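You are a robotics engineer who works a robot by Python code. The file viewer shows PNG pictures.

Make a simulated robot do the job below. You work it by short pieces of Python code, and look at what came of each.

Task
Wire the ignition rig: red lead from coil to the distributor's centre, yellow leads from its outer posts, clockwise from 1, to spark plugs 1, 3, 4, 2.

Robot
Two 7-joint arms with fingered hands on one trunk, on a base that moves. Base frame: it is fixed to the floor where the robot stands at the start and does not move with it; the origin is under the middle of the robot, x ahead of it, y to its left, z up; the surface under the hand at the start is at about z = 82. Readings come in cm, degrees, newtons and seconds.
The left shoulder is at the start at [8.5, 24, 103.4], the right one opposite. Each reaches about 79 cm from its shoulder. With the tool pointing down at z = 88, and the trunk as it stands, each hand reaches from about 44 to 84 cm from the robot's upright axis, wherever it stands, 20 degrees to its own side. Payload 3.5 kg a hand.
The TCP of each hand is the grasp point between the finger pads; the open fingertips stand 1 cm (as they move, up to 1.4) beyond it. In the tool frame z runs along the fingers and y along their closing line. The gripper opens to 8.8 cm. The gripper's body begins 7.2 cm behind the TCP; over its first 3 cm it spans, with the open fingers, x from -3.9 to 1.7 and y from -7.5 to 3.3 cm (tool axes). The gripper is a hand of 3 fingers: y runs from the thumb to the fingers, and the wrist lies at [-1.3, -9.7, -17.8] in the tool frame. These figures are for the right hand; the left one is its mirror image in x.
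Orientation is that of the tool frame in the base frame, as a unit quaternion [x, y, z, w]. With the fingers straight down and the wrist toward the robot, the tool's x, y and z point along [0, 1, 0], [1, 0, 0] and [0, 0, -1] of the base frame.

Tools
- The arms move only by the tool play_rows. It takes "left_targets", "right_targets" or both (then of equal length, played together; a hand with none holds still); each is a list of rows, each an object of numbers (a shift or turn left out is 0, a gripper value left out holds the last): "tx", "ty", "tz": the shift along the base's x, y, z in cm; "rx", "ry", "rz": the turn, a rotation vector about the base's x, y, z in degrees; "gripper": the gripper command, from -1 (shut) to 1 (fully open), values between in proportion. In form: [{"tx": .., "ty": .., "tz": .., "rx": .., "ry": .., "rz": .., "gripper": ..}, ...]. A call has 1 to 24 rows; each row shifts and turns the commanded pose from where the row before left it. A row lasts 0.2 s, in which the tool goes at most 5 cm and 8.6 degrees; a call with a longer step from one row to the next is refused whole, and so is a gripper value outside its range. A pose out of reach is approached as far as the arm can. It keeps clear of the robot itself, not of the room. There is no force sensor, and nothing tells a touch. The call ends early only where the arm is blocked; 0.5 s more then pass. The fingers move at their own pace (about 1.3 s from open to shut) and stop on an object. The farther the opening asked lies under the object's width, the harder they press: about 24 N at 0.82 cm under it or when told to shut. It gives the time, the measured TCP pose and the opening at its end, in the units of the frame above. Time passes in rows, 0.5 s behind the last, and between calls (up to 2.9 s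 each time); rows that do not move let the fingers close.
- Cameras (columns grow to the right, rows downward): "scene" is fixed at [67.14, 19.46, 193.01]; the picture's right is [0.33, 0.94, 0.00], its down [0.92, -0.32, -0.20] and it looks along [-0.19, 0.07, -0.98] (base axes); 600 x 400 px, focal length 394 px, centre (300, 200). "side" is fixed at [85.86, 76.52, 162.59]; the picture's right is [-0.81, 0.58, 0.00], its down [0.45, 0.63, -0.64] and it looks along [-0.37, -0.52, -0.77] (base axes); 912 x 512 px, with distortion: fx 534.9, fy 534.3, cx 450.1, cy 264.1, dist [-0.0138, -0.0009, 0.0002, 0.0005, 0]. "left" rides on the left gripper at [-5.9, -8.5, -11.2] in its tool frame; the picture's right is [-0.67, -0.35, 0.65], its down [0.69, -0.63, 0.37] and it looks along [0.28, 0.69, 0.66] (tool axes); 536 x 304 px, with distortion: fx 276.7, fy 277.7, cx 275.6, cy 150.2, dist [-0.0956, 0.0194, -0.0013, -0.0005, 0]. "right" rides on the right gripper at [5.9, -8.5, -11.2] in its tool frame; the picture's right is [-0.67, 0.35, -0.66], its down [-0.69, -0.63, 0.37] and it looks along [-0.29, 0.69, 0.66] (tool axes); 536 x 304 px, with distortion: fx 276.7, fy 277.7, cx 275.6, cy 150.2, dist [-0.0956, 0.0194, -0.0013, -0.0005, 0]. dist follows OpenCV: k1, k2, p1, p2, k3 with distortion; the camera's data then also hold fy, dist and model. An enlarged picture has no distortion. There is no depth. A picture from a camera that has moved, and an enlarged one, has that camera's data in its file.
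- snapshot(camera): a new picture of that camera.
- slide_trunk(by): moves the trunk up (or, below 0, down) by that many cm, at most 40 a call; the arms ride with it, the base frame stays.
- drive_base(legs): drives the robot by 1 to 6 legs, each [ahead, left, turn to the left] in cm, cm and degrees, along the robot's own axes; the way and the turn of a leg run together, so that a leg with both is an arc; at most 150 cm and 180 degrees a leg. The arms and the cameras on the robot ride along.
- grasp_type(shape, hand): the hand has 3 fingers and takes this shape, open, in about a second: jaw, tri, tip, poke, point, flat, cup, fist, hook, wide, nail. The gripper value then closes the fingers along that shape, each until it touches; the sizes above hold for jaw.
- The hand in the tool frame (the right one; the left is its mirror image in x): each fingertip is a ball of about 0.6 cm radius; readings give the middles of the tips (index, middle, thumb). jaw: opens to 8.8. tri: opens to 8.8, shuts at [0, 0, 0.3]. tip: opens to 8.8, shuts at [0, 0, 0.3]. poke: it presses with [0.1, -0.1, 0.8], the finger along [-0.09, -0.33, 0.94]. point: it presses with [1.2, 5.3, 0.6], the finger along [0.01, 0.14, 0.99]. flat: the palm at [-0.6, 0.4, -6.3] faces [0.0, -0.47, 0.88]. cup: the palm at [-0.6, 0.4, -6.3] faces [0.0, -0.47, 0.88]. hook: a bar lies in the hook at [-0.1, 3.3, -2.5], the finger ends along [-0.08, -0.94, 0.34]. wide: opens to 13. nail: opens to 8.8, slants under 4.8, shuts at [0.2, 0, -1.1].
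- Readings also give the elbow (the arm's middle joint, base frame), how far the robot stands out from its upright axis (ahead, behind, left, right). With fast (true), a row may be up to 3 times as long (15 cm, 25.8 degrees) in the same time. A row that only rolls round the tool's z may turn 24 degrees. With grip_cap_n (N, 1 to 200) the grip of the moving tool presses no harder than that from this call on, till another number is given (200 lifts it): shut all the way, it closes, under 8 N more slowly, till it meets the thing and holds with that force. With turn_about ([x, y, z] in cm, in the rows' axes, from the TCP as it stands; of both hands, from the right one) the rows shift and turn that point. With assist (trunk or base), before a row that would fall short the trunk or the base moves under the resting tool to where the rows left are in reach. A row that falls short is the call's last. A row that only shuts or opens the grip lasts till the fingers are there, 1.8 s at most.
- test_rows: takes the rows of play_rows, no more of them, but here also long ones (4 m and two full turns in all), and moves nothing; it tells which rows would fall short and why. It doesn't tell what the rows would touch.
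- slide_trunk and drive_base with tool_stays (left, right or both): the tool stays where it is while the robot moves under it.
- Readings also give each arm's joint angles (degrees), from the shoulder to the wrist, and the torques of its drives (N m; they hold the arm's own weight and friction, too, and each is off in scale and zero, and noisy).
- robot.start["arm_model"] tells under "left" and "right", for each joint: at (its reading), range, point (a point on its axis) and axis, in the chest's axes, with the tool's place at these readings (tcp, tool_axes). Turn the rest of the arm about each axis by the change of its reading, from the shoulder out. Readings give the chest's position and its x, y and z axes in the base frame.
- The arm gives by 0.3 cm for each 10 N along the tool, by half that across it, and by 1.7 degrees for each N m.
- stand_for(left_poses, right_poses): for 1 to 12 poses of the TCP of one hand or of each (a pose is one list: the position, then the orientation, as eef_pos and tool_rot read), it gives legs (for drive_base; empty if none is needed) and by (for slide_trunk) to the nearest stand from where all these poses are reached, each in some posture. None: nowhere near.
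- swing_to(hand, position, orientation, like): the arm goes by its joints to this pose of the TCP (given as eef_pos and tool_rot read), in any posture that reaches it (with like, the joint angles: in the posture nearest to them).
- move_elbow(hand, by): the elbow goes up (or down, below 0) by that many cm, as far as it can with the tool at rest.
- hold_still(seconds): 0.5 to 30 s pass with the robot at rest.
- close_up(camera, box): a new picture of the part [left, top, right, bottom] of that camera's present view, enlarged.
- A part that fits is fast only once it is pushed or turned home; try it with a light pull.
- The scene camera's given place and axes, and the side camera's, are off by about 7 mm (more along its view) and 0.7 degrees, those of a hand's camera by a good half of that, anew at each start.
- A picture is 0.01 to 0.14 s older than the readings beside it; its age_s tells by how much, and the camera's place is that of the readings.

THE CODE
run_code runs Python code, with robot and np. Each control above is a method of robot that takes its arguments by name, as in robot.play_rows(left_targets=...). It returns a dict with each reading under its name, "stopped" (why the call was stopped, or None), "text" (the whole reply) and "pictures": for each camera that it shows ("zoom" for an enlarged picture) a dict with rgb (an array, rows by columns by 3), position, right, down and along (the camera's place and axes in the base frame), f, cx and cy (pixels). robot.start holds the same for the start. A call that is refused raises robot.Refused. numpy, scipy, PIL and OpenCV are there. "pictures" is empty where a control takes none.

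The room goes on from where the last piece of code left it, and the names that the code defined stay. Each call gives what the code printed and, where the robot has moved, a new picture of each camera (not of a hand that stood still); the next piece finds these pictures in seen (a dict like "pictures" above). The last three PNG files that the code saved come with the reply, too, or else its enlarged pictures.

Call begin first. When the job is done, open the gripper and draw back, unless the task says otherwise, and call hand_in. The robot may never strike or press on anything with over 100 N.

Request:
begin()

```text
The code runs in /workdir/runs/start0.
time_s: 0.0
left_eef_pos: [35.06, 43.9, 109.15]
left_tool_rot: [0.707, 0.707, 0.0, 0.0]
left_gripper_width: 8.79
left_shape: jaw
left_fingertips: [[-0.5, 4.92, 0.26], [0.94, 4.91, 0.32], [0.01, -5.04, 0.09]]
left_joint angles: [-29.4, 89.2, 93.5, 116.3, 143.7, -120.5, 65.0]
left_joint torques: [0.2, 6.99, 4.69, -2.64, -0.13, 0.05, -0.1]
left_elbow: [6.44, 54.09, 107.44]
right_eef_pos: [45.69, 6.67, 110.44]
right_tool_rot: [0.707, 0.707, -0.001, -0.001]
right_gripper_width: 8.74
right_shape: jaw
right_fingertips: [[0.48, 4.86, 0.17], [-0.86, 4.99, 0.39], [0.05, -4.95, 0.09]]
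right_joint angles: [151.4, 38.4, -86.5, 96.1, -112.7, 103.1, -122.8]
right_joint torques: [10.32, 4.64, 2.91, -3.4, -0.31, 0.01, 0.01]
right_elbow: [32.0, -23.08, 128.09]
trunk travel left (down, up): [-12.5, 33.0]
robot x, y, heading: [-0.05, -0.11, 0.1]
stands out: [51.9, 23.8, 60.6, 30.1]
chest position: [5.73, 0.11, 103.75]
chest axes: [[0.9591, -0.0003, -0.2831], [0.0, 1.0, -0.0011], [0.2831, 0.0011, 0.9591]]
at 0 s; pictures: scene, right, left, side
```

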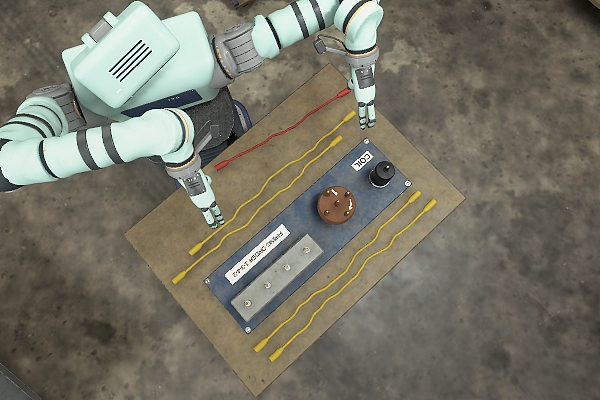

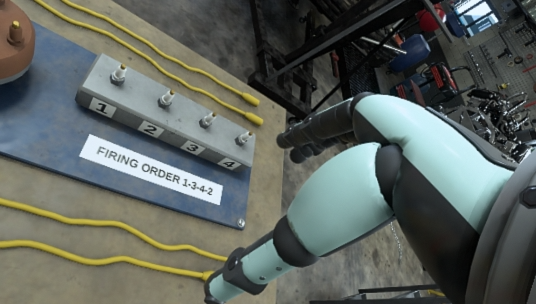

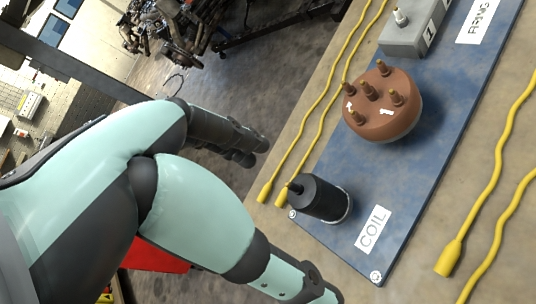

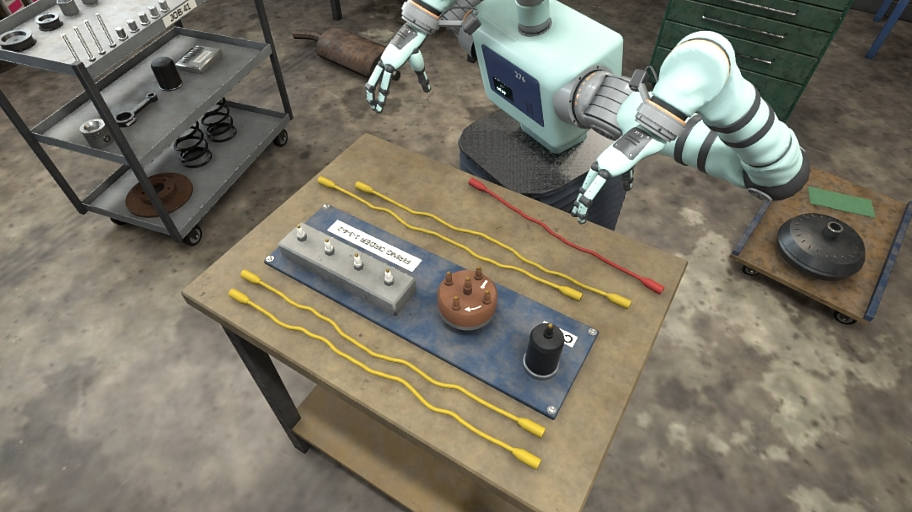

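```python
import numpy as np, json
from PIL import Image
print(robot.start.keys())
print(json.dumps(robot.start['arm_model']))
for k,v in robot.start['pictures'].items():
    print(k,{a:b for a,b in v.items() if a!='rgb'})
r=robot.close_up(camera='side',box=[420,250,620,400])
r=robot.close_up(camera='side',box=[220,160,440,320])
r=robot.close_up(camera='scene',box=[300,140,420,240])
```

```text
dict_keys(['stopped', 'text', 'time_s', 'left_eef_pos', 'left_tool_rot', 'left_gripper_width', 'left_shape', 'left_fingertips', 'left_joint angles', 'left_joint torques', 'left_elbow', 'right_eef_pos', 'right_tool_rot', 'right_gripper_width', 'right_shape', 'right_fingertips', 'right_joint angles', 'right_joint torques', 'right_elbow', 'trunk travel left (down, up)', 'robot x, y, heading', 'stands out', 'chest position', 'chest axes', 'pictures', 'arm_model'])
{"left": {"at": [-29.35, 89.16, 93.51, 116.32, 143.73, -120.46, 64.97], "range": [[-66.0, 170.0], [-23.0, 147.0], [-147.0, 147.0], [2.0, 144.0], [-164.0, 164.0], [-164.0, 164.0], [-172.0, 172.0]], "point": [[3.79, 17.18, 0.08], [2.81, 23.85, 0.33], [1.44, 32.77, 0.54], [-0.58, 53.72, 3.68], [3.53, 52.66, 12.28], [11.99, 44.85, 27.95], [16.41, 44.86, 24.68]], "axis": [[0.0008, -0.955, -0.2966], [0.8724, 0.1457, -0.4666], [0.1521, -0.9881, -0.0241], [0.8992, 0.1484, -0.4117], [-0.4352, 0.4014, -0.8059], [-0.8688, -0.3659, -0.3337], [-0.8038, -0.0009, 0.5949]], "slides": [false, false, false, false, false, false, false], "tcp": [26.33, 43.61, 13.65], "tool_axes": [[-0.0001, 1.0, 0.0015], [0.9589, -0.0004, 0.2839], [0.2839, 0.0014, -0.9588]]}, "right": {"at": [151.41, 38.42, -86.47, 96.14, -112.66, 103.09, -122.83], "range": [[-66.0, 170.0], [-23.0, 147.0], [-147.0, 147.0], [2.0, 144.0], [-164.0, 164.0], [-164.0, 164.0], [-172.0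, 172.0]], "point": [[3.8, -17.42, 0.04], [4.75, -23.06, 3.61], [8.77, -24.0, 11.64], [18.48, -23.35, 30.56], [20.43, -14.23, 32.79], [21.8, 5.15, 32.06], [26.22, 5.16, 28.78]], "axis": [[-0.0002, -0.9557, 0.2945], [0.8789, -0.1406, -0.4557], [0.4445, -0.1049, 0.8896], [-0.8879, 0.0797, 0.453], [0.0702, 0.9968, -0.0377], [-0.032, 0.4707, -0.8817], [0.8033, 0.0015, -0.5956]], "slides": [false, false, false, false, false, false, false], "tcp": [36.12, 6.45, 17.75], "tool_axes": [[-0.0008, 1.0, 0.0015], [0.9591, 0.0004, 0.2831], [0.2831, 0.0016, -0.9591]]}}
scene {'position': array([ 67.14,  19.46, 193.01]), 'right': array([0.3276, 0.9448, 0.    ]), 'down': array([ 0.9249, -0.3207, -0.204 ]), 'along': array([-0.1927,  0.0668, -0.979 ]), 'f': 394.4, 'cx': 300.0, 'cy': 200.0, 'age_s': 0.069}
right {'position': array([ 37.02,  12.61, 121.86]), 'right': array([ 0.3488, -0.6689,  0.6564]), 'down': array([-0.6312, -0.6854, -0.3631]), 'along': array([ 0.6928, -0.2877, -0.6613]), 'f': 276.7, 'cx': 275.6, 'cy': 150.2, 'fy': 277.7, 'dist': array([-0.0956,  0.0194, -0.0013, -0.0005,  0.    ]), 'model': 'radial', 'age_s': 0.02}
left {'position': array([ 26.55,  38.04, 120.41]), 'right': array([-0.3497, -0.6701, -0.6547]), 'down': array([-0.6298,  0.6854, -0.3652]), 'along': array([ 0.6935,  0.2847, -0.6617]), 'f': 276.7, 'cx': 275.6, 'cy': 150.2, 'fy': 277.7, 'dist': array([-0.0956,  0.0194, -0.0013, -0.0005,  0.    ]), 'model': 'radial', 'age_s': 0.019}
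side {'position': array([ 85.86,  76.52, 162.59]), 'right': array([-0.814 ,  0.5809,  0.    ]), 'down': array([ 0.4465,  0.6256, -0.6397]), 'along': array([-0.3716, -0.5207, -0.7686]), 'f': 534.9, 'cx': 450.1, 'cy': 264.1, 'fy': 534.3, 'dist': array([-0.0138, -0.0009,  0.0002,  0.0005,  0.    ]), 'model': 'radial', 'age_s': 0.081}
at 0 s; pictures: 002_zoom.png, 003_zoom.png, 004_zoom.png
```

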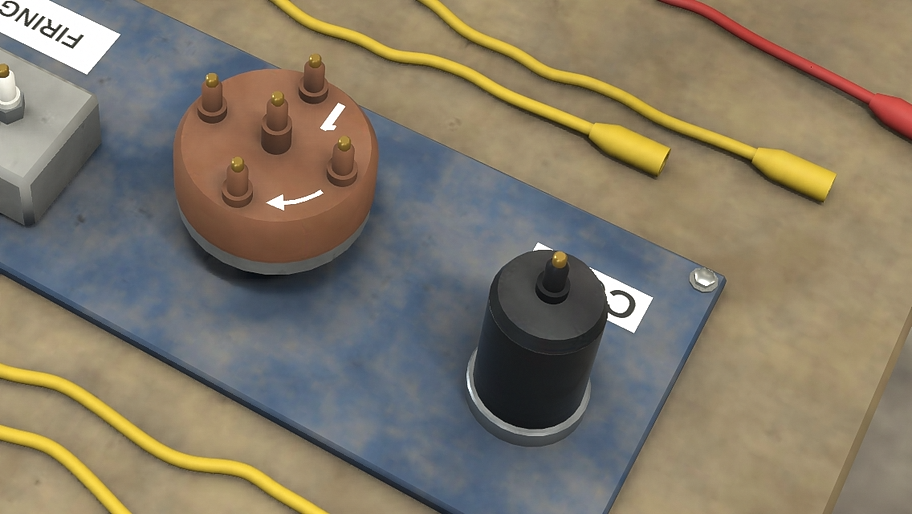

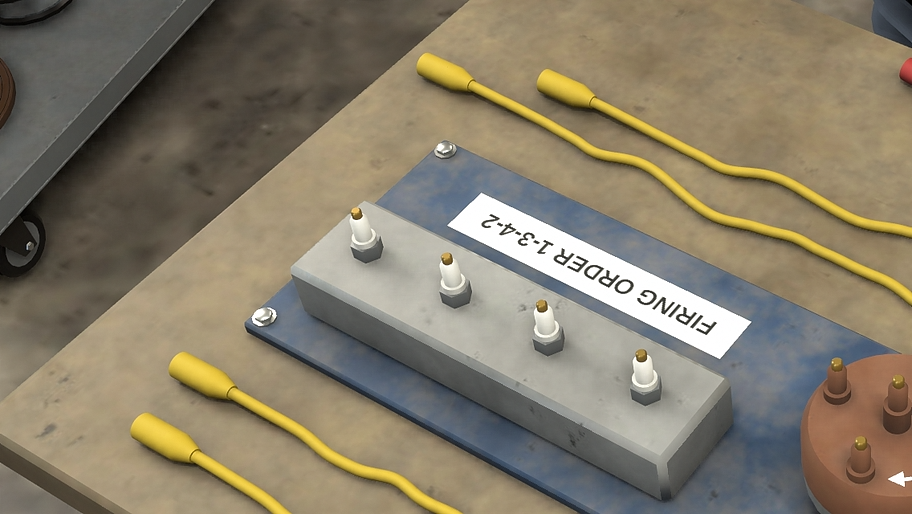

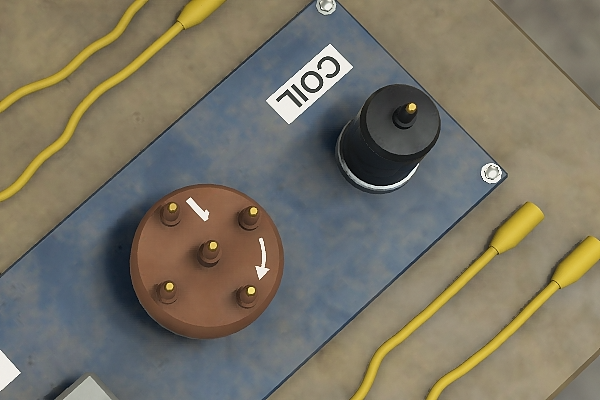

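```python
import cv2
from scipy.spatial.transform import Rotation as Rot
np.set_printoptions(precision=2,suppress=True,linewidth=150)
def camK(c):
    return np.array([[c['f'],0,c['cx']],[0,c.get('fy',c['f']),c['cy']],[0,0,1.]]), np.array(c.get('dist',np.zeros(5)),float)
def camR(c):
    return np.array([c['right'],c['down'],c['along']],float)
def ray(c,uv):
    K,d=camK(c)
    p=cv2.undistortPoints(np.array([[uv]],float),K,d)[0,0]
    v=camR(c).T@np.array([p[0],p[1],1]); return np.array(c['position'],float),v/np.linalg.norm(v)
def proj(c,P):
    K,d=camK(c)
    P=np.atleast_2d(np.array(P,float))
    q=(camR(c)@(P-c['position']).T).T
    o,_=cv2.projectPoints(q,np.zeros(3),np.zeros(3),K,d)
    return o[:,0,:].squeeze()
def onz(c,uv,z):
    o,v=ray(c,uv); return o+v*(z-o[2])/v[2]
def tri(obs):
    A=np.zeros((3,3));b=np.zeros(3);rs=[]
    for c,uv in obs:
        o,v=ray(c,uv);M=np.eye(3)-np.outer(v,v);A+=M;b+=M@o;rs.append((o,M))
    P=np.linalg.solve(A,b)
    return P,np.array([np.linalg.norm(M@(P-o)) for o,M in rs])
def zoom(cam,box):
    r=robot.close_up(camera=cam,box=[float(b) for b in box]); return r['pictures']['zoom']
S0=robot.start['pictures']
z1=zoom('side',[420,250,620,400]); z2=zoom('side',[220,160,440,320]); z3=zoom('scene',[300,140,420,240])
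print({a:b for a,b in z1.items() if a!='rgb'}, z1['rgb'].shape)
print({a:b for a,b in z3.items() if a!='rgb'}, z3['rgb'].shape)
for n,a,b in [('A',(315,60),(172,207)),('B',(344,142),(253,210)),('C',(237,163),(251,290)),('D',(211,79),(169,286)),('ctr',(277,97),(212,246)),('coil',(559,258),(411,107)),('bolt',(704,278),(326,5))]:
    print(n,*tri([(z1,a),(z3,b)]))
z4=zoom('scene',[215,230,335,340])
z5=zoom('scene',[160,150,280,290])
z6=zoom('side',[440,255,500,325])
```

```text
{'position': array([ 85.86,  76.52, 162.59]), 'right': array([-0.81,  0.58,  0.  ]), 'down': array([ 0.45,  0.63, -0.64]), 'along': array([-0.37, -0.52, -0.77]), 'f': 1827.2, 'cx': 216.7, 'cy': 48.1, 'age_s': 0.081} (514, 912, 3)
{'position': array([ 67.14,  19.46, 193.01]), 'right': array([0.33, 0.94, 0.  ]), 'down': array([ 0.92, -0.32, -0.2 ]), 'along': array([-0.19,  0.07, -0.98]), 'f': 1577.6, 'cx': 60.0, 'cy': 240.0, 'age_s': 0.069} (400, 600, 3)
A [48.52 33.49 93.84] [0.63 0.63]
B [50.47 38.32 93.94] [0.67 0.67]
C [55.3  36.39 93.95] [0.64 0.64]
D [53.35 31.56 93.88] [0.65 0.65]
ctr [51.93 34.89 94.86] [0.62 0.62]
coil [47.78 49.81 95.95] [0.65 0.65]
bolt [36.31 50.38 84.67] [0.65 0.65]
at 0 s; pictures: 008_zoom.png, 009_zoom.png, 010_zoom.png
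```

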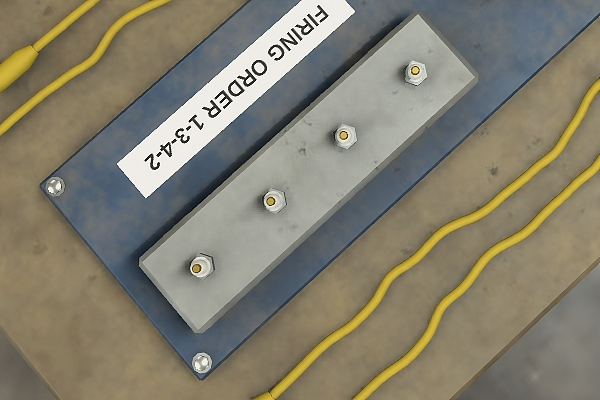

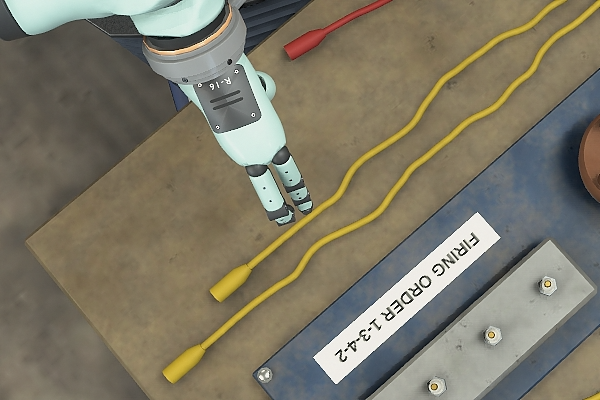

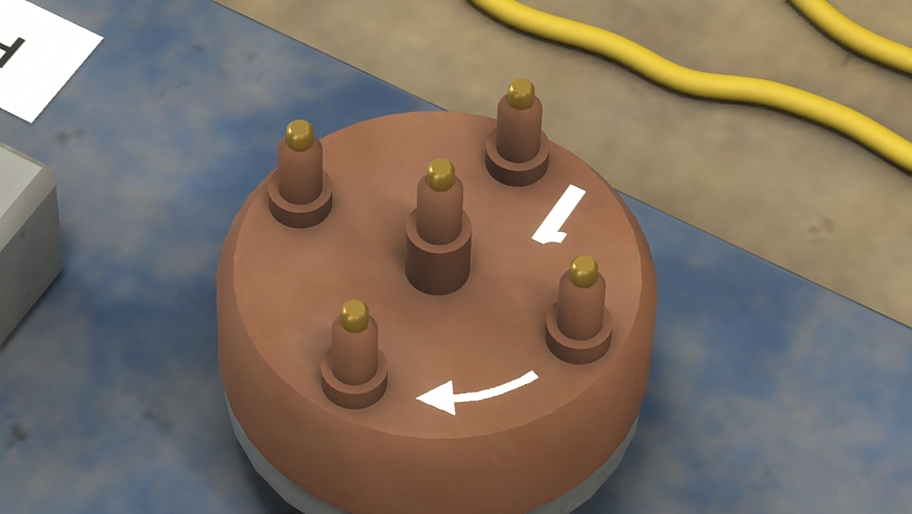

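```python
def rectify(c,center,half,z,res=40):
    xs=np.arange(-half[0],half[0],1/res); ys=np.arange(-half[1],half[1],1/res)
    X,Y=np.meshgrid(xs,ys,indexing='ij')
    P=np.stack([center[0]-X,center[1]-Y,np.full_like(X,z)],-1).reshape(-1,3)
    K,d=camK(c); q=(camR(c)@(P-c['position']).T).T
    x=q[:,0]/q[:,2];y=q[:,1]/q[:,2];r2=x*x+y*y
    k=1+d[0]*r2+d[1]*r2*r2
    u=K[0,0]*(x*k+2*d[2]*x*y+d[3]*(r2+2*x*x))+K[0,2]; v=K[1,1]*(y*k+d[2]*(r2+2*y*y)+2*d[3]*x*y)+K[1,2]
    return cv2.remap(c['rgb'],u.reshape(X.shape).astype('f4'),v.reshape(X.shape).astype('f4'),cv2.INTER_LINEAR)
print('label',tri([(z6,(560,213)),(z3,(198,209))]))
for n,a,b in [('p1',(641,354),(415,70)),('p2',(541,304),(343,135)),('p3',(446,257),(270,201)),('p4',(356,212),(196,268)),('b1',(445,149),(54,186)),('b2',(263,316),(202,362))]:
    print(n,*tri([(z2,a),(z4,b)]))
z7=zoom('scene',[316,185,358,225])
c=tri([(z1,(277,97)),(z3,(212,246))])[0]
Image.fromarray(rectify(z7,c,(7,7),90.8)).save('cap.png')
Image.fromarray(rectify(S0['scene'],(52,25),(45,55),83.5,res=8)).save('table.png')
z8=zoom('left',[330,45,435,150])
Image.fromarray(z8['rgb']).save('z8.png')
```

```text
label (array([48.75, 35.4 , 91.53]), array([0.62, 0.62]))
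p1 [60.49 23.55 91.7 ] [0.62 0.62]
p2 [63.11 17.33 91.68] [0.62 0.62]
p3 [65.72 11.13 91.62] [0.63 0.63]
p4 [68.32  4.96 91.57] [0.62 0.62]
b1 [59.32 -4.28 84.28] [0.66 0.66]
b2 [74.84  2.36 84.32] [0.66 0.66]
at 0 s; pictures: cap.png, table.png, z8.png
```

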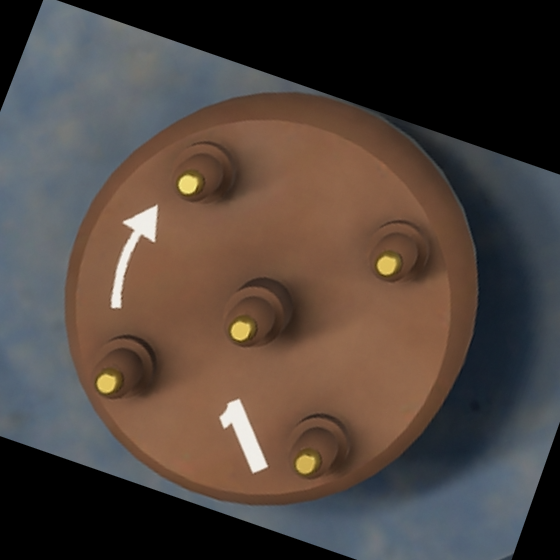

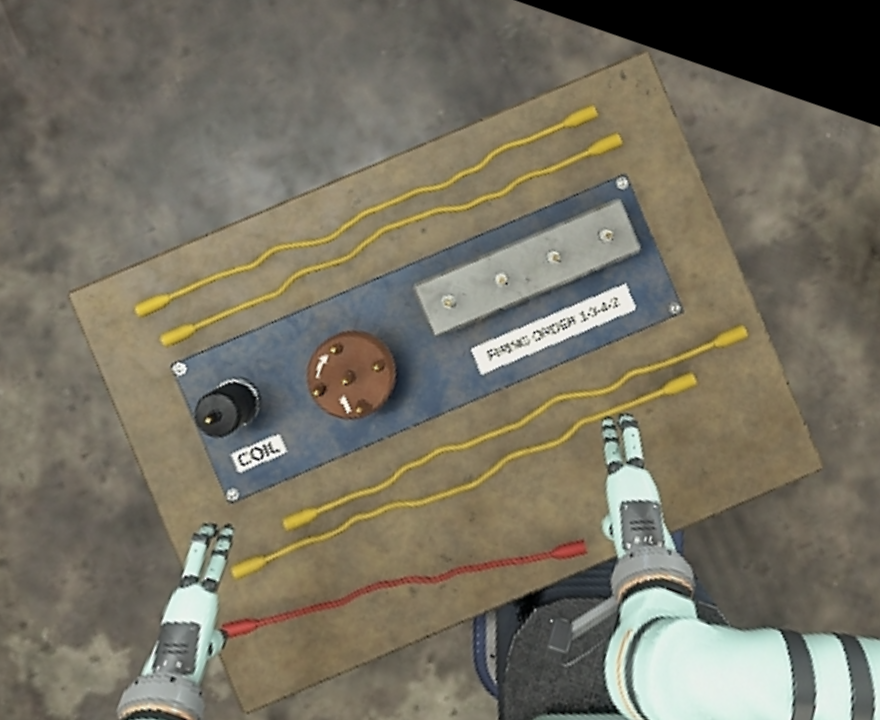

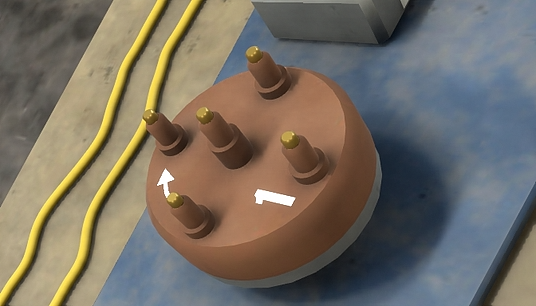

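```python
za=zoom('side',[420,80,720,280])
zb=zoom('scene',[140,50,300,210])
zc=zoom('side',[340,0,480,130])
```

```text
at 0 s; pictures: 013_zoom.png, 014_zoom.png, 015_zoom.png
```

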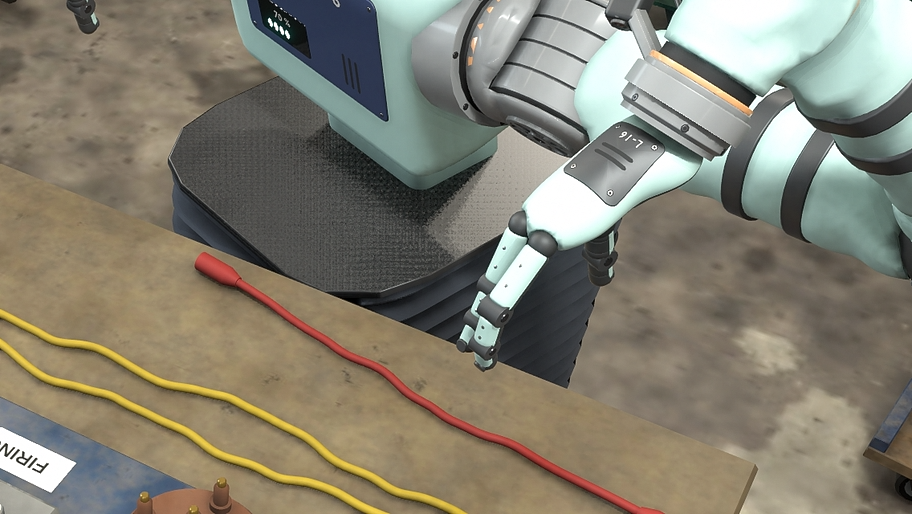

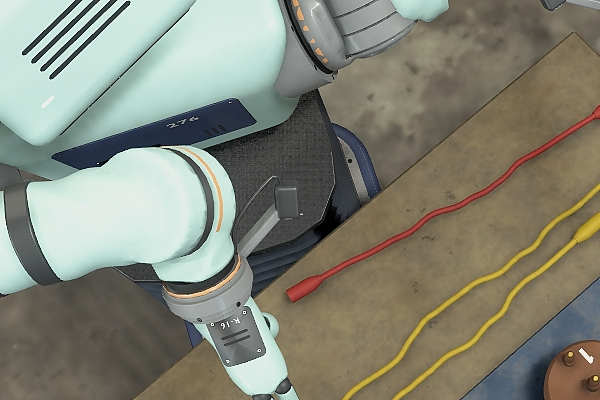

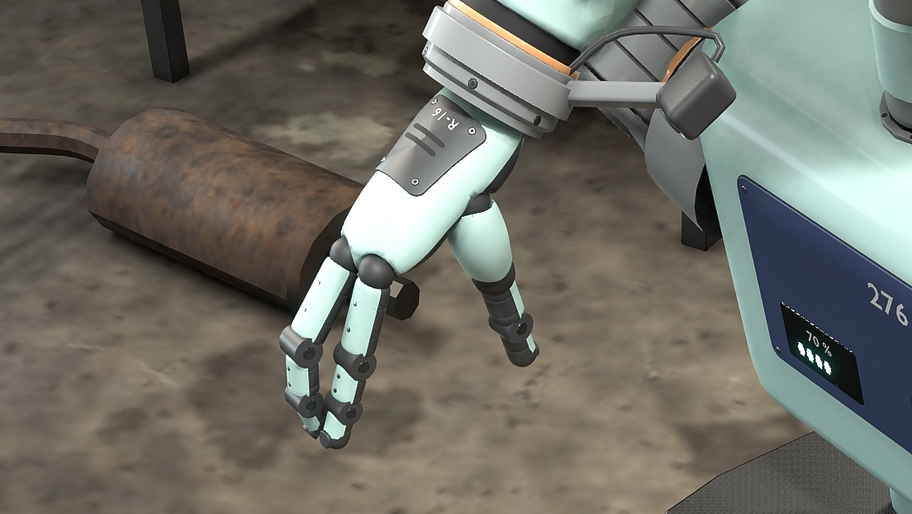

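```python
for n,uv,z in [('dolly corner',(735,258),12),('dolly c2',(772,200),12),('dolly c3',(865,322),12),('cab',(655,75),0),('cab2',(800,120),0),('cart',(195,238),0),('cart2',(283,140),0),('muffler',(390,70),5)]:
    print(n,onz(S0['side'],uv,z))
AM=robot.start['arm_model']
def rotv(a,t):
    K=np.array([[0,-a[2],a[1]],[a[2],0,-a[0]],[-a[1],a[0],0]]); return np.eye(3)+np.sin(t)*K+(1-np.cos(t))*K@K
class Arm:
    def __init__(s,h):
        m=AM[h]; s.at=np.array(m['at']); s.rng=np.array(m['range']); s.pt=np.array(m['point']); s.ax=np.array(m['axis']); s.ax/=np.linalg.norm(s.ax,axis=1)[:,None]
        s.tcp=np.array(m['tcp']); s.R0=Rot.from_matrix(np.array(m['tool_axes']).T).as_matrix()
    def fk(s,q,ch):
        R=ch[1].copy();t=ch[0].copy();pts=[];axs=[]
        for i in range(7):
            pts.append(R@s.pt[i]+t);axs.append(R@s.ax[i])
            Ri=rotv(s.ax[i],np.radians(q[i]-s.at[i])); t=t+R@(s.pt[i]-Ri@s.pt[i]); R=R@Ri
        return R@s.tcp+t,R@s.R0,np.array(pts),np.array(axs)
    def ik(s,p,R,ch,q0,it=60,marg=3):
        q=np.array(q0,float)
        for k in range(it):
            pc,Rc,pts,axs=s.fk(q,ch)
            e=np.r_[p-pc,20*Rot.from_matrix(R@Rc.T).as_rotvec()]
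            if np.linalg.norm(e)<0.03: break
            J=np.vstack([np.cross(axs,pc-pts).T,20*axs.T])
            for _ in range(2):
                dq=J.T@np.linalg.solve(J@J.T+1.0*np.eye(6),e)
                bad=((q<=s.rng[:,0]+marg+1e-6)&(dq<0))|((q>=s.rng[:,1]-marg-1e-6)&(dq>0))
                if not bad.any():break
                J[:,bad]=0
            dq=np.degrees(dq); dq*=min(1,25/max(np.abs(dq).max(),1e-9))
            q=np.clip(q+dq,s.rng[:,0]+marg,s.rng[:,1]-marg)
        return q,np.linalg.norm(e)
ARM={h:Arm(h) for h in('left','right')}
def chest(r): return np.array(r['chest position'],float),Rot.from_matrix(np.array(r['chest axes']).T).as_matrix()
ST=robot.start
for h in ARM:
    p,R,pts,axs=ARM[h].fk(ST[h+'_joint angles'],chest(ST)); print(h,p,'\n',pts,'\n',axs)
```

```text
dolly corner [-74.71  33.49  12.  ]
dolly c2 [-113.97   23.16   12.  ]
dolly c3 [-86.42  76.82  12.  ]
cab [-167.35  -79.57    0.  ]
cab2 [-195.32   -7.73    0.  ]
cart [  85.03 -106.44    0.  ]
cart2 [  27.98 -146.09    0.  ]
muffler [ -44.31 -162.95    5.  ]
left [ 34.86  43.74 109.32] 
 [[  9.39  17.29 102.73]
 [  8.52  23.96 103.25]
 [  7.27  32.88 103.83]
 [  6.23  53.83 107.4 ]
 [ 12.61  52.78 114.48]
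 [ 25.17  44.98 127.11]
 [ 28.48  44.99 122.72]] 
 [[-0.08 -0.96 -0.28]
 [ 0.7   0.15 -0.7 ]
 [ 0.14 -0.99 -0.07]
 [ 0.75  0.15 -0.65]
 [-0.65  0.4  -0.65]
 [-0.93 -0.37 -0.07]
 [-0.6  -0.    0.8 ]]
right [ 45.43   6.57 110.54] 
 [[  9.39 -17.31 102.73]
 [ 11.31 -22.95 105.89]
 [ 17.44 -23.88 112.46]
 [ 32.11 -23.2  127.85]
 [ 34.62 -14.08 129.42]
 [ 35.74   5.3  128.31]
 [ 39.05   5.3  123.92]] 
 [[ 0.08 -0.96  0.28]
 [ 0.71 -0.14 -0.69]
 [ 0.68 -0.1   0.73]
 [-0.72  0.08  0.69]
 [ 0.06  1.   -0.06]
 [-0.28  0.47 -0.84]
 [ 0.6  -0.   -0.8 ]]
at 0 s; pictures: none, as the robot has not moved
```

```python
PT={'A':[48.52,33.49,93.84],'B':[50.47,38.32,93.94],'C':[55.3,36.39,93.95],'D':[53.35,31.56,93.88],'ctr':[51.93,34.89,94.86],'coil':[47.78,49.81,95.95],
'p1':[60.49,23.55,91.7],'p2':[63.11,17.33,91.68],'p3':[65.72,11.13,91.62],'p4':[68.32,4.96,91.57]}
PT={k:np.array(v) for k,v in PT.items()}
SZ={'scene':(600,400),'side':(912,512),'left':(536,304),'right':(536,304)}
def zoomat(cam,c,P,mag=6):
    W,H=SZ[cam]; uv=proj(c,P); w,h=W/mag/2,H/mag/2
    u=np.clip(uv[0],w,W-w);v=np.clip(uv[1],h,H-h)
    return zoom(cam,[u-w,v-h,u+w,v+h])
def brass(z):
    hsv=cv2.cvtColor(z['rgb'],cv2.COLOR_RGB2HSV)
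    m=((hsv[...,0]>=15)&(hsv[...,0]<=30)&(hsv[...,1]>110)&(hsv[...,2]>50)).astype('u1')
    m=cv2.morphologyEx(m,cv2.MORPH_CLOSE,np.ones((3,3),'u1'))
    m=cv2.morphologyEx(m,cv2.MORPH_OPEN,np.ones((3,3),'u1'))
    cs,_=cv2.findContours(m,cv2.RETR_EXTERNAL,cv2.CHAIN_APPROX_NONE)
    out=[]
    for c in cs:
        hh=cv2.convexHull(c);M=cv2.moments(hh)
        if M['m00']>15: out.append((M['m10']/M['m00'],M['m01']/M['m00'],M['m00']))
    return np.array(out).reshape(-1,3)
def mont(ims,cols,name,w=None):
    H=max(i.shape[0] for i in ims);W=max(i.shape[1] for i in ims)
    rows=(len(ims)+cols-1)//cols; M=np.zeros((rows*H,cols*W,3),'u1')
    for k,i in enumerate(ims): M[k//cols*H:k//cols*H+i.shape[0],k%cols*W:k%cols*W+i.shape[1]]=i
    Image.fromarray(M).save(name)
OBS=[]
def sight(cam,c,names,tag,corr=None,tol=1.6):
    crops=[]
    for n in names:
        P=PT[n]; cc=corr(cam,c) if corr else c
        d=(P-cc['position'])@cc['along']
        if d<5: continue
        uv=proj(cc,P);W,H=SZ[cam]
        q=camR(cc)@(P-cc['position'])
        if abs(q[0]/q[2])>1.1 or abs(q[1]/q[2])>0.7 or not(8<uv[0]<W-8 and 8<uv[1]<H-8): continue
        z=zoomat(cam,cc,P,6 if cam in('scene','side') else 4); zz=corr(cam,z) if corr else z
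        b=brass(z); u0=proj(zz,P); s=z['f']/d
        if len(b): b=b[(b[:,2]>0.12*s*s)&(b[:,2]<0.7*s*s)]
        if not len(b): continue
        k=np.argmin(np.linalg.norm(b[:,:2]-u0,axis=1))
        if np.linalg.norm(b[k,:2]-u0)>tol*s: continue
        OBS.append(dict(cam=cam,tag=tag,n=n,c={a:v for a,v in z.items() if a!='rgb'},uv=b[k,:2]+0.5))
        im=cv2.getRectSubPix(z['rgb'],(int(3*s),int(3*s)),(float(b[k,0]),float(b[k,1]))); im=cv2.resize(im,(120,120))
        cv2.drawMarker(im,(60,60),(255,0,255),cv2.MARKER_CROSS,8); cv2.putText(im,cam[:2]+n,(2,12),0,0.45,(0,255,0)); crops.append(im)
    return crops
cr=[]
for cam in S0: cr+=sight(cam,S0[cam],PT,0,tol=1.8)
mont(cr,10,'m.png')
```

```text
at 0 s; pictures: m.png
```

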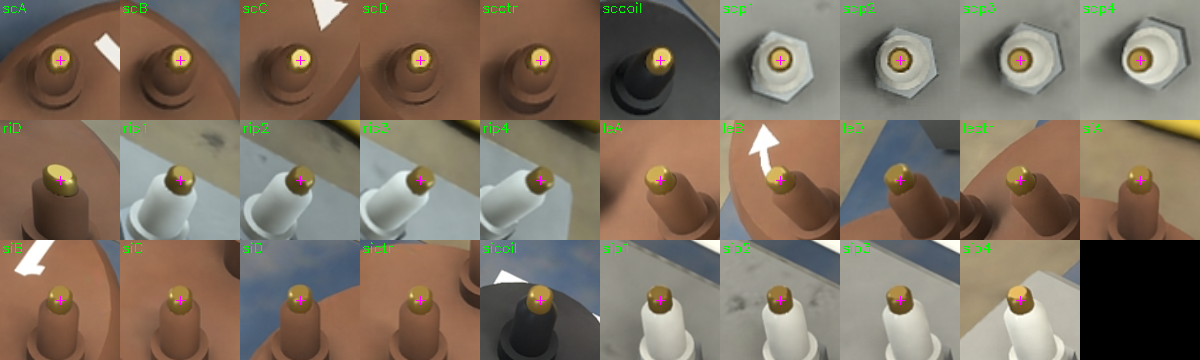

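```python
LAST=robot.start
def show(r,hands=('left','right')):
    global LAST; LAST=r
    print('t',r['time_s'],'stopped',r['stopped'],'base',r['robot x, y, heading'],'chest',r['chest position'])
    for h in hands: print(' ',h,r[h+'_eef_pos'],r[h+'_tool_rot'],'w',r[h+'_gripper_width'],'q',r[h+'_joint angles'],'elb',r[h+'_elbow'])
r=robot.drive_base(legs=[[-8,0,0],[0,0,22.7]]); show(r); print(r['text'])
def snap(cam):
    global LAST
    r=robot.snapshot(camera=cam); return r['pictures'][cam]
cr=[]
for cam in('left','right'): cr+=sight(cam,snap(cam),PT,1,tol=1.8)
mont(cr,10,'m.png')
```

```text
t 2.4 stopped None base [-8.49, 0.09, 23.7] chest [-2.95, 2.34, 103.86]
  left [6.41, 54.11, 109.25] [0.548, 0.836, 0.0, 0.001] w 8.79 q [-29.4, 89.3, 93.5, 116.2, 143.8, -120.5, 65.0] elb [-24.2, 51.78, 107.54]
  right [30.88, 24.36, 110.49] [0.547, 0.837, -0.002, -0.001] w 8.75 q [151.4, 38.4, -86.5, 96.1, -112.6, 103.1, -122.9] elb [30.6, -8.32, 127.93]
time_s: 2.4
left_eef_pos: [6.41, 54.11, 109.25]
left_tool_rot: [0.548, 0.836, 0.0, 0.001]
left_gripper_width: 8.79
left_shape: jaw
left_fingertips: [[-0.5, 4.92, 0.26], [0.94, 4.91, 0.32], [0.01, -5.04, 0.09]]
left_joint angles: [-29.4, 89.3, 93.5, 116.2, 143.8, -120.5, 65.0]
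left_joint torques: [-0.11, 6.91, 4.67, -2.75, -0.14, 0.03, -0.1]
left_elbow: [-24.2, 51.78, 107.54]
right_eef_pos: [30.88, 24.36, 110.49]
right_tool_rot: [0.547, 0.837, -0.002, -0.001]
right_gripper_width: 8.75
right_shape: jaw
right_fingertips: [[0.48, 4.86, 0.17], [-0.86, 4.99, 0.39], [0.05, -4.95, 0.09]]
right_joint angles: [151.4, 38.4, -86.5, 96.1, -112.6, 103.1, -122.9]
right_joint torques: [10.67, 4.06, 2.93, -3.68, -0.31, 0.02, 0.01]
right_elbow: [30.6, -8.32, 127.93]
trunk travel left (down, up): [-12.5, 33.0]
robot x, y, heading: [-8.49, 0.09, 23.7]
stands out: [52.0, 26.2, 60.6, 30.1]
chest position: [-2.95, 2.34, 103.86]
chest axes: [[0.8792, 0.3832, -0.2832], [-0.3998, 0.9166, -0.0009], [0.2592, 0.114, 0.9591]]
at 2 s; pictures: scene, right, left, side, m.png
```

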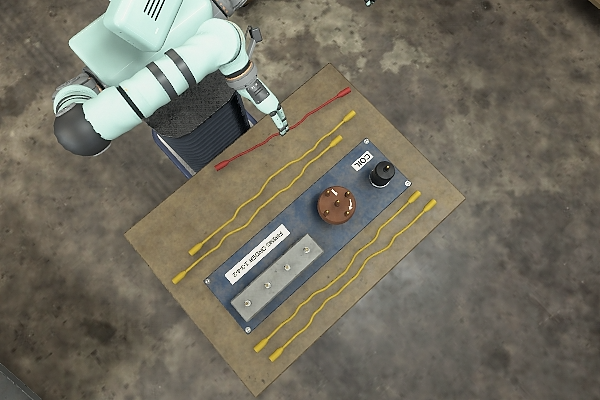

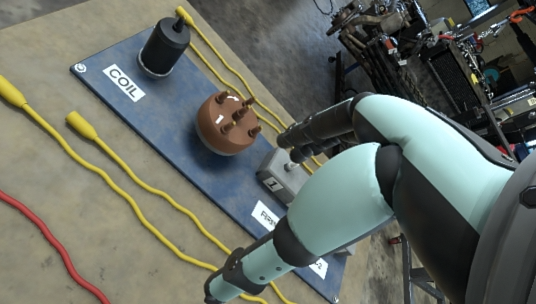

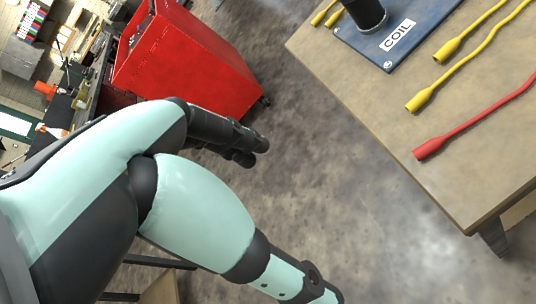

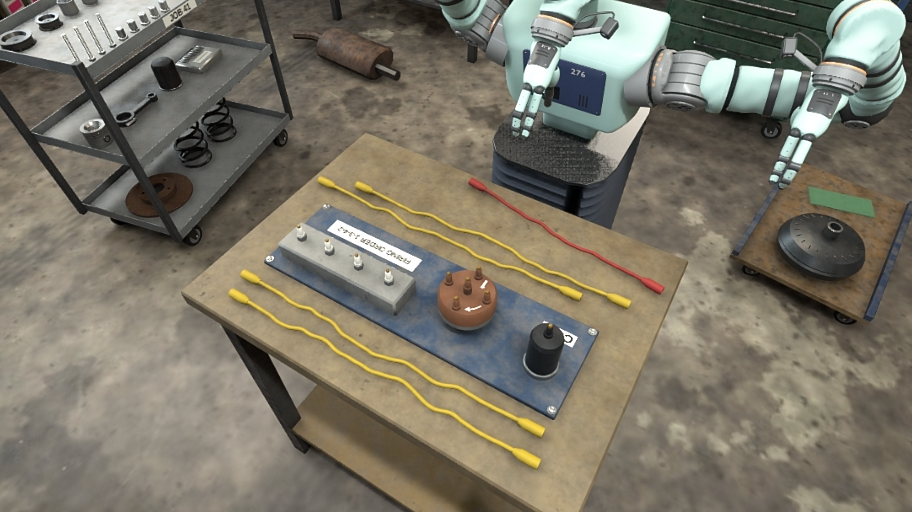

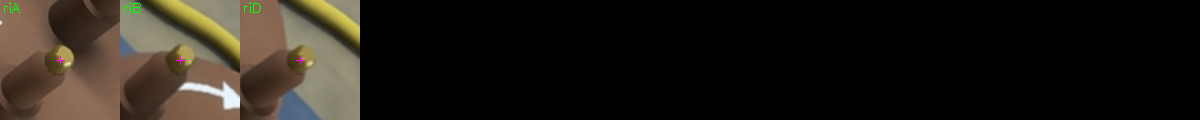

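```python
PHI=22.75; RG=Rot.from_euler('z',PHI,degrees=True).as_matrix()
def W(p): return RG@np.array(p,float)
def G(p): return (RG.T@np.array(p,float).T).T
SG={'left':1,'right':-1}; DN=np.array([0,0,-1.])
def hd(psi): return W([np.cos(np.radians(psi)),np.sin(np.radians(psi)),0])
def mkR(x,z):
    z=z/np.linalg.norm(z); x=x-z*(x@z); x/=np.linalg.norm(x); return np.array([x,np.cross(z,x),z]).T
def Rpick(h,uang,th):
    u=hd(uang);t=np.radians(th); return mkR(SG[h]*(u*np.cos(t)-DN*np.sin(t)),DN*np.cos(t)+u*np.sin(t))
def Rins(h,psi,th):
    u=hd(psi);t=np.radians(th); return mkR(SG[h]*(DN*np.cos(t)-u*np.sin(t)),u*np.cos(t)+DN*np.sin(t))
def pose(h,r=None):
    r=r or LAST; return np.array(r[h+'_eef_pos'],float),Rot.from_quat(r[h+'_tool_rot']).as_matrix()
def chest_at(a,b,head=0,z=103.8,pitch=16.4,off=5.9):
    R=Rot.from_euler('ZY',[PHI+head,pitch],degrees=True).as_matrix()
    return W([a,b,z])+off*hd(head),R
rng=np.random.default_rng(0)
def sols(h,p,R,ch,n=40):
    A=ARM[h];out=[]
    for k in range(n):
        q0=rng.uniform(A.rng[:,0],A.rng[:,1]); q,e=A.ik(p,R,ch,q0,it=80)
        if e<0.1:
            pts=A.fk(q,ch)[2]; out.append((q,G(pts[3]),min((q-A.rng[:,0]).min(),(A.rng[:,1]-q).min())))
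    return out
def psols(h,p,R,ch,n=40,k=5):
    s=sorted(sols(h,p,R,ch,n),key=lambda t:-t[2])
    print(h,G(p),len(s))
    for q,e,m in s[:k]: print('   ',q.round(0),'elb',e.round(0),'marg',round(m))
print({k:G(v).round(1) for k,v in PT.items()})
print('base',G([-8.49,0.09,0]))
ch=chest(LAST)
psols('left',W([37,39,84]),Rpick('left',90,30),ch)
psols('left',W([63,27,96]),Rins('left',-45,30),ch)
psols('left',W([58,12,94]),Rins('left',-20,30),ch)
psols('right',W([30,-3,84]),Rpick('right',-90,30),ch)
psols('right',W([43,-24,84]),Rpick('right',-90,30),ch)
psols('right',W([61,12,95]),Rins('right',45,30),ch)
psols('right',W([65,-15,92]),Rins('right',30,30),ch)
```

```text
{'A': array([57.7, 12.1, 93.8]), 'B': array([61.4, 15.8, 93.9]), 'C': array([65.1, 12.2, 94. ]), 'D': array([61.4,  8.5, 93.9]), 'ctr': array([61.4, 12.1, 94.9]), 'coil': array([63.3, 27.5, 96. ]), 'p1': array([64.9, -1.7, 91.7]), 'p2': array([64.9, -8.4, 91.7]), 'p3': array([ 64.9, -15.2,  91.6]), 'p4': array([ 64.9, -21.8,  91.6])}
base [-7.79  3.37  0.  ]
left [37. 39. 84.] 13
    [ -28.  135.   27.  137. -156.   77. -119.] elb [ 15.  49. 119.] marg 7
    [-26. 137.  25. 137.  67. -75. 106.] elb [ 15.  48. 120.] marg 7
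    [-24. 139.  22. 137.  66. -73. 107.] elb [ 15.  47. 121.] marg 7
    [-23. 140.  20. 137.  66. -72. 108.] elb [ 15.  47. 121.] marg 7
    [  28.   43.    1.  140.   77. -154.   75.] elb [12. 47. 81.] marg 4
left [63. 27. 96.] 25
    [ 59.  10.  20. 101.  36. -93.  90.] elb [26. 28. 83.] marg 33
    [ 61.   4.  26. 102.  33. -93.  84.] elb [26. 26. 83.] marg 27
    [ 61.   3.  27. 102.  32. -94.  83.] elb [26. 25. 83.] marg 26
    [ 62.   3.  27. 102.  32. -94.  83.] elb [26. 25. 83.] marg 26
    [ 63.  -0.  31. 102.  30. -94.  79.] elb [26. 23. 84.] marg 23
left [58. 12. 94.] 25
    [  65.   16.  -29.  104.  115.  127. -102.] elb [28. 29. 85.] marg 37
    [  65.   17.  -30.  104.  116.  128. -101.] elb [28. 29. 86.] marg 36
    [ 68.  22. -35. 104. 119. 130. -97.] elb [29. 31. 87.] marg 34
    [  98.   44.  -76.  106.   67. -125. -147.] elb [ 33.  36. 104.] marg 25
    [  59.    2.  -17.  104.    5. -115.  147.] elb [25. 23. 82.] marg 25
right [30. -3. 84.] 10
    [ 125.   27.  -99.  131. -151.  131. -108.] elb [ 33. -16. 114.] marg 13
    [ 123.   27.  -97.  131. -155.  135. -112.] elb [ 34. -17. 113.] marg 9
    [ 123.   27.  -97.  131. -155.  136. -112.] elb [ 34. -17. 113.] marg 9
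    [ 125.   27.  -99.  131.  125. -131.  167.] elb [ 33. -16. 115.] marg 5
    [ 120.   27.  -95.  131. -160.  141. -117.] elb [ 34. -17. 112.] marg 4
right [ 43. -24.  84.] 18
    [ 120.   74. -114.  132.   79. -100.  113.] elb [ 25. -40. 115.] marg 12
    [  42.  -12.   12.  130.    6. -129.   11.] elb [ 17. -12.  77.] marg 11
    [  42.  -13.   12.  130.    4. -128.    9.] elb [ 17. -12.  77.] marg 10
    [ 40.  10.  -1. 130.  90. 154.  99.] elb [ 18. -23.  77.] marg 10
    [  53.   56.  -32.  130.   90. -155.  107.] elb [ 22. -41.  91.] marg 9
right [61. 12. 95.] 13
    [ 142.   18. -131.   85. -144.   56.    2.] elb [ 29. -11. 120.] marg 16
    [  68.  -17.   -7.   84.  124.   85. -110.] elb [24. -6. 86.] marg 6
    [ 129.   26. -111.   85. -158.   71.  -17.] elb [ 33. -16. 116.] marg 6
    [ 86.  18. -50.  85.  35. -98. 166.] elb [ 33. -18.  95.] marg 6
    [ 68. -17.  -6.  84.  -7. -85. 119.] elb [24. -6. 86.] marg 6
right [ 65. -15.  92.] 17
    [ 56.   4.   8.  98.   7. -86. 110.] elb [ 25. -18.  81.] marg 27
    [ 124.   57. -123.  100.   47.  -67. -152.] elb [ 30. -32. 116.] marg 20
    [ 59.  -7.  19.  98.  -0. -80.  97.] elb [ 24. -13.  82.] marg 16
    [ 57.  27. -14.  98. 149.  92. -97.] elb [ 26. -29.  84.] marg 15
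    [ 131.   52. -133.   99.   47.  -62. -146.] elb [ 30. -30. 118.] marg 14
at 2 s; pictures: none, as the robot has not moved
```

```python
r=robot.slide_trunk(by=12); show(r); print(r['chest axes'],r['trunk travel left (down, up)'],G(r['chest position']),r['stands out'])
def rows_to(p0,R0,p1,R1,step=3.0,ang=7.0,nmin=1):
    d=p1-p0; w=Rot.from_matrix(R1@R0.T).as_rotvec(degrees=True)
    n=max(nmin,int(np.ceil(np.linalg.norm(d)/step)),int(np.ceil(np.linalg.norm(w)/ang)))
    return [dict(tx=float(d[0]/n),ty=float(d[1]/n),tz=float(d[2]/n),rx=float(w[0]/n),ry=float(w[1]/n),rz=float(w[2]/n)) for _ in range(n)]
def test(h,p,R):
    rows=rows_to(*pose(h),p,R,step=5,ang=10); t=robot.test_rows(**{h+'_targets':rows}); return t
t=test('left',W([42,30,112]),Rpick('left',90,0)); print(t)
```

```text
t 4.4 stopped None base [-8.49, 0.09, 23.6] chest [-7.41, 0.49, 116.6]
  left [6.56, 54.24, 121.09] [0.548, 0.836, -0.002, -0.002] w 8.79 q [-26.8, 95.8, 73.6, 111.9, 134.8, -109.9, 58.7] elb [-26.23, 50.73, 122.5]
  right [31.03, 24.27, 122.28] [0.549, 0.836, -0.002, -0.001] w 8.75 q [142.8, 34.7, -94.3, 89.0, -105.6, 91.3, -124.4] elb [25.54, -9.48, 141.58]
[[0.9102, 0.3957, -0.1222], [-0.3988, 0.917, -0.001], [0.1116, 0.0496, 0.9925]] [-24.5, 21.0] [ -6.64   3.32 116.6 ] [52.1, 26.2, 60.4, 29.8]
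{'stopped': None, 'text': 'every row is in reach\nleft fingertips at the last pose, as now bent (base frame): [[31.6, 45.1, 112.2], [31.1, 46.4, 112.1], [22.2, 41.7, 112.2]]', 'every row is in reach': '', 'left fingertips at the last pose, as now bent (base frame)': [[31.6, 45.1, 112.2], [31.1, 46.4, 112.1], [22.2, 41.7, 112.2]], 'pictures': {}}
at 4 s; pictures: scene, right, left, side
```

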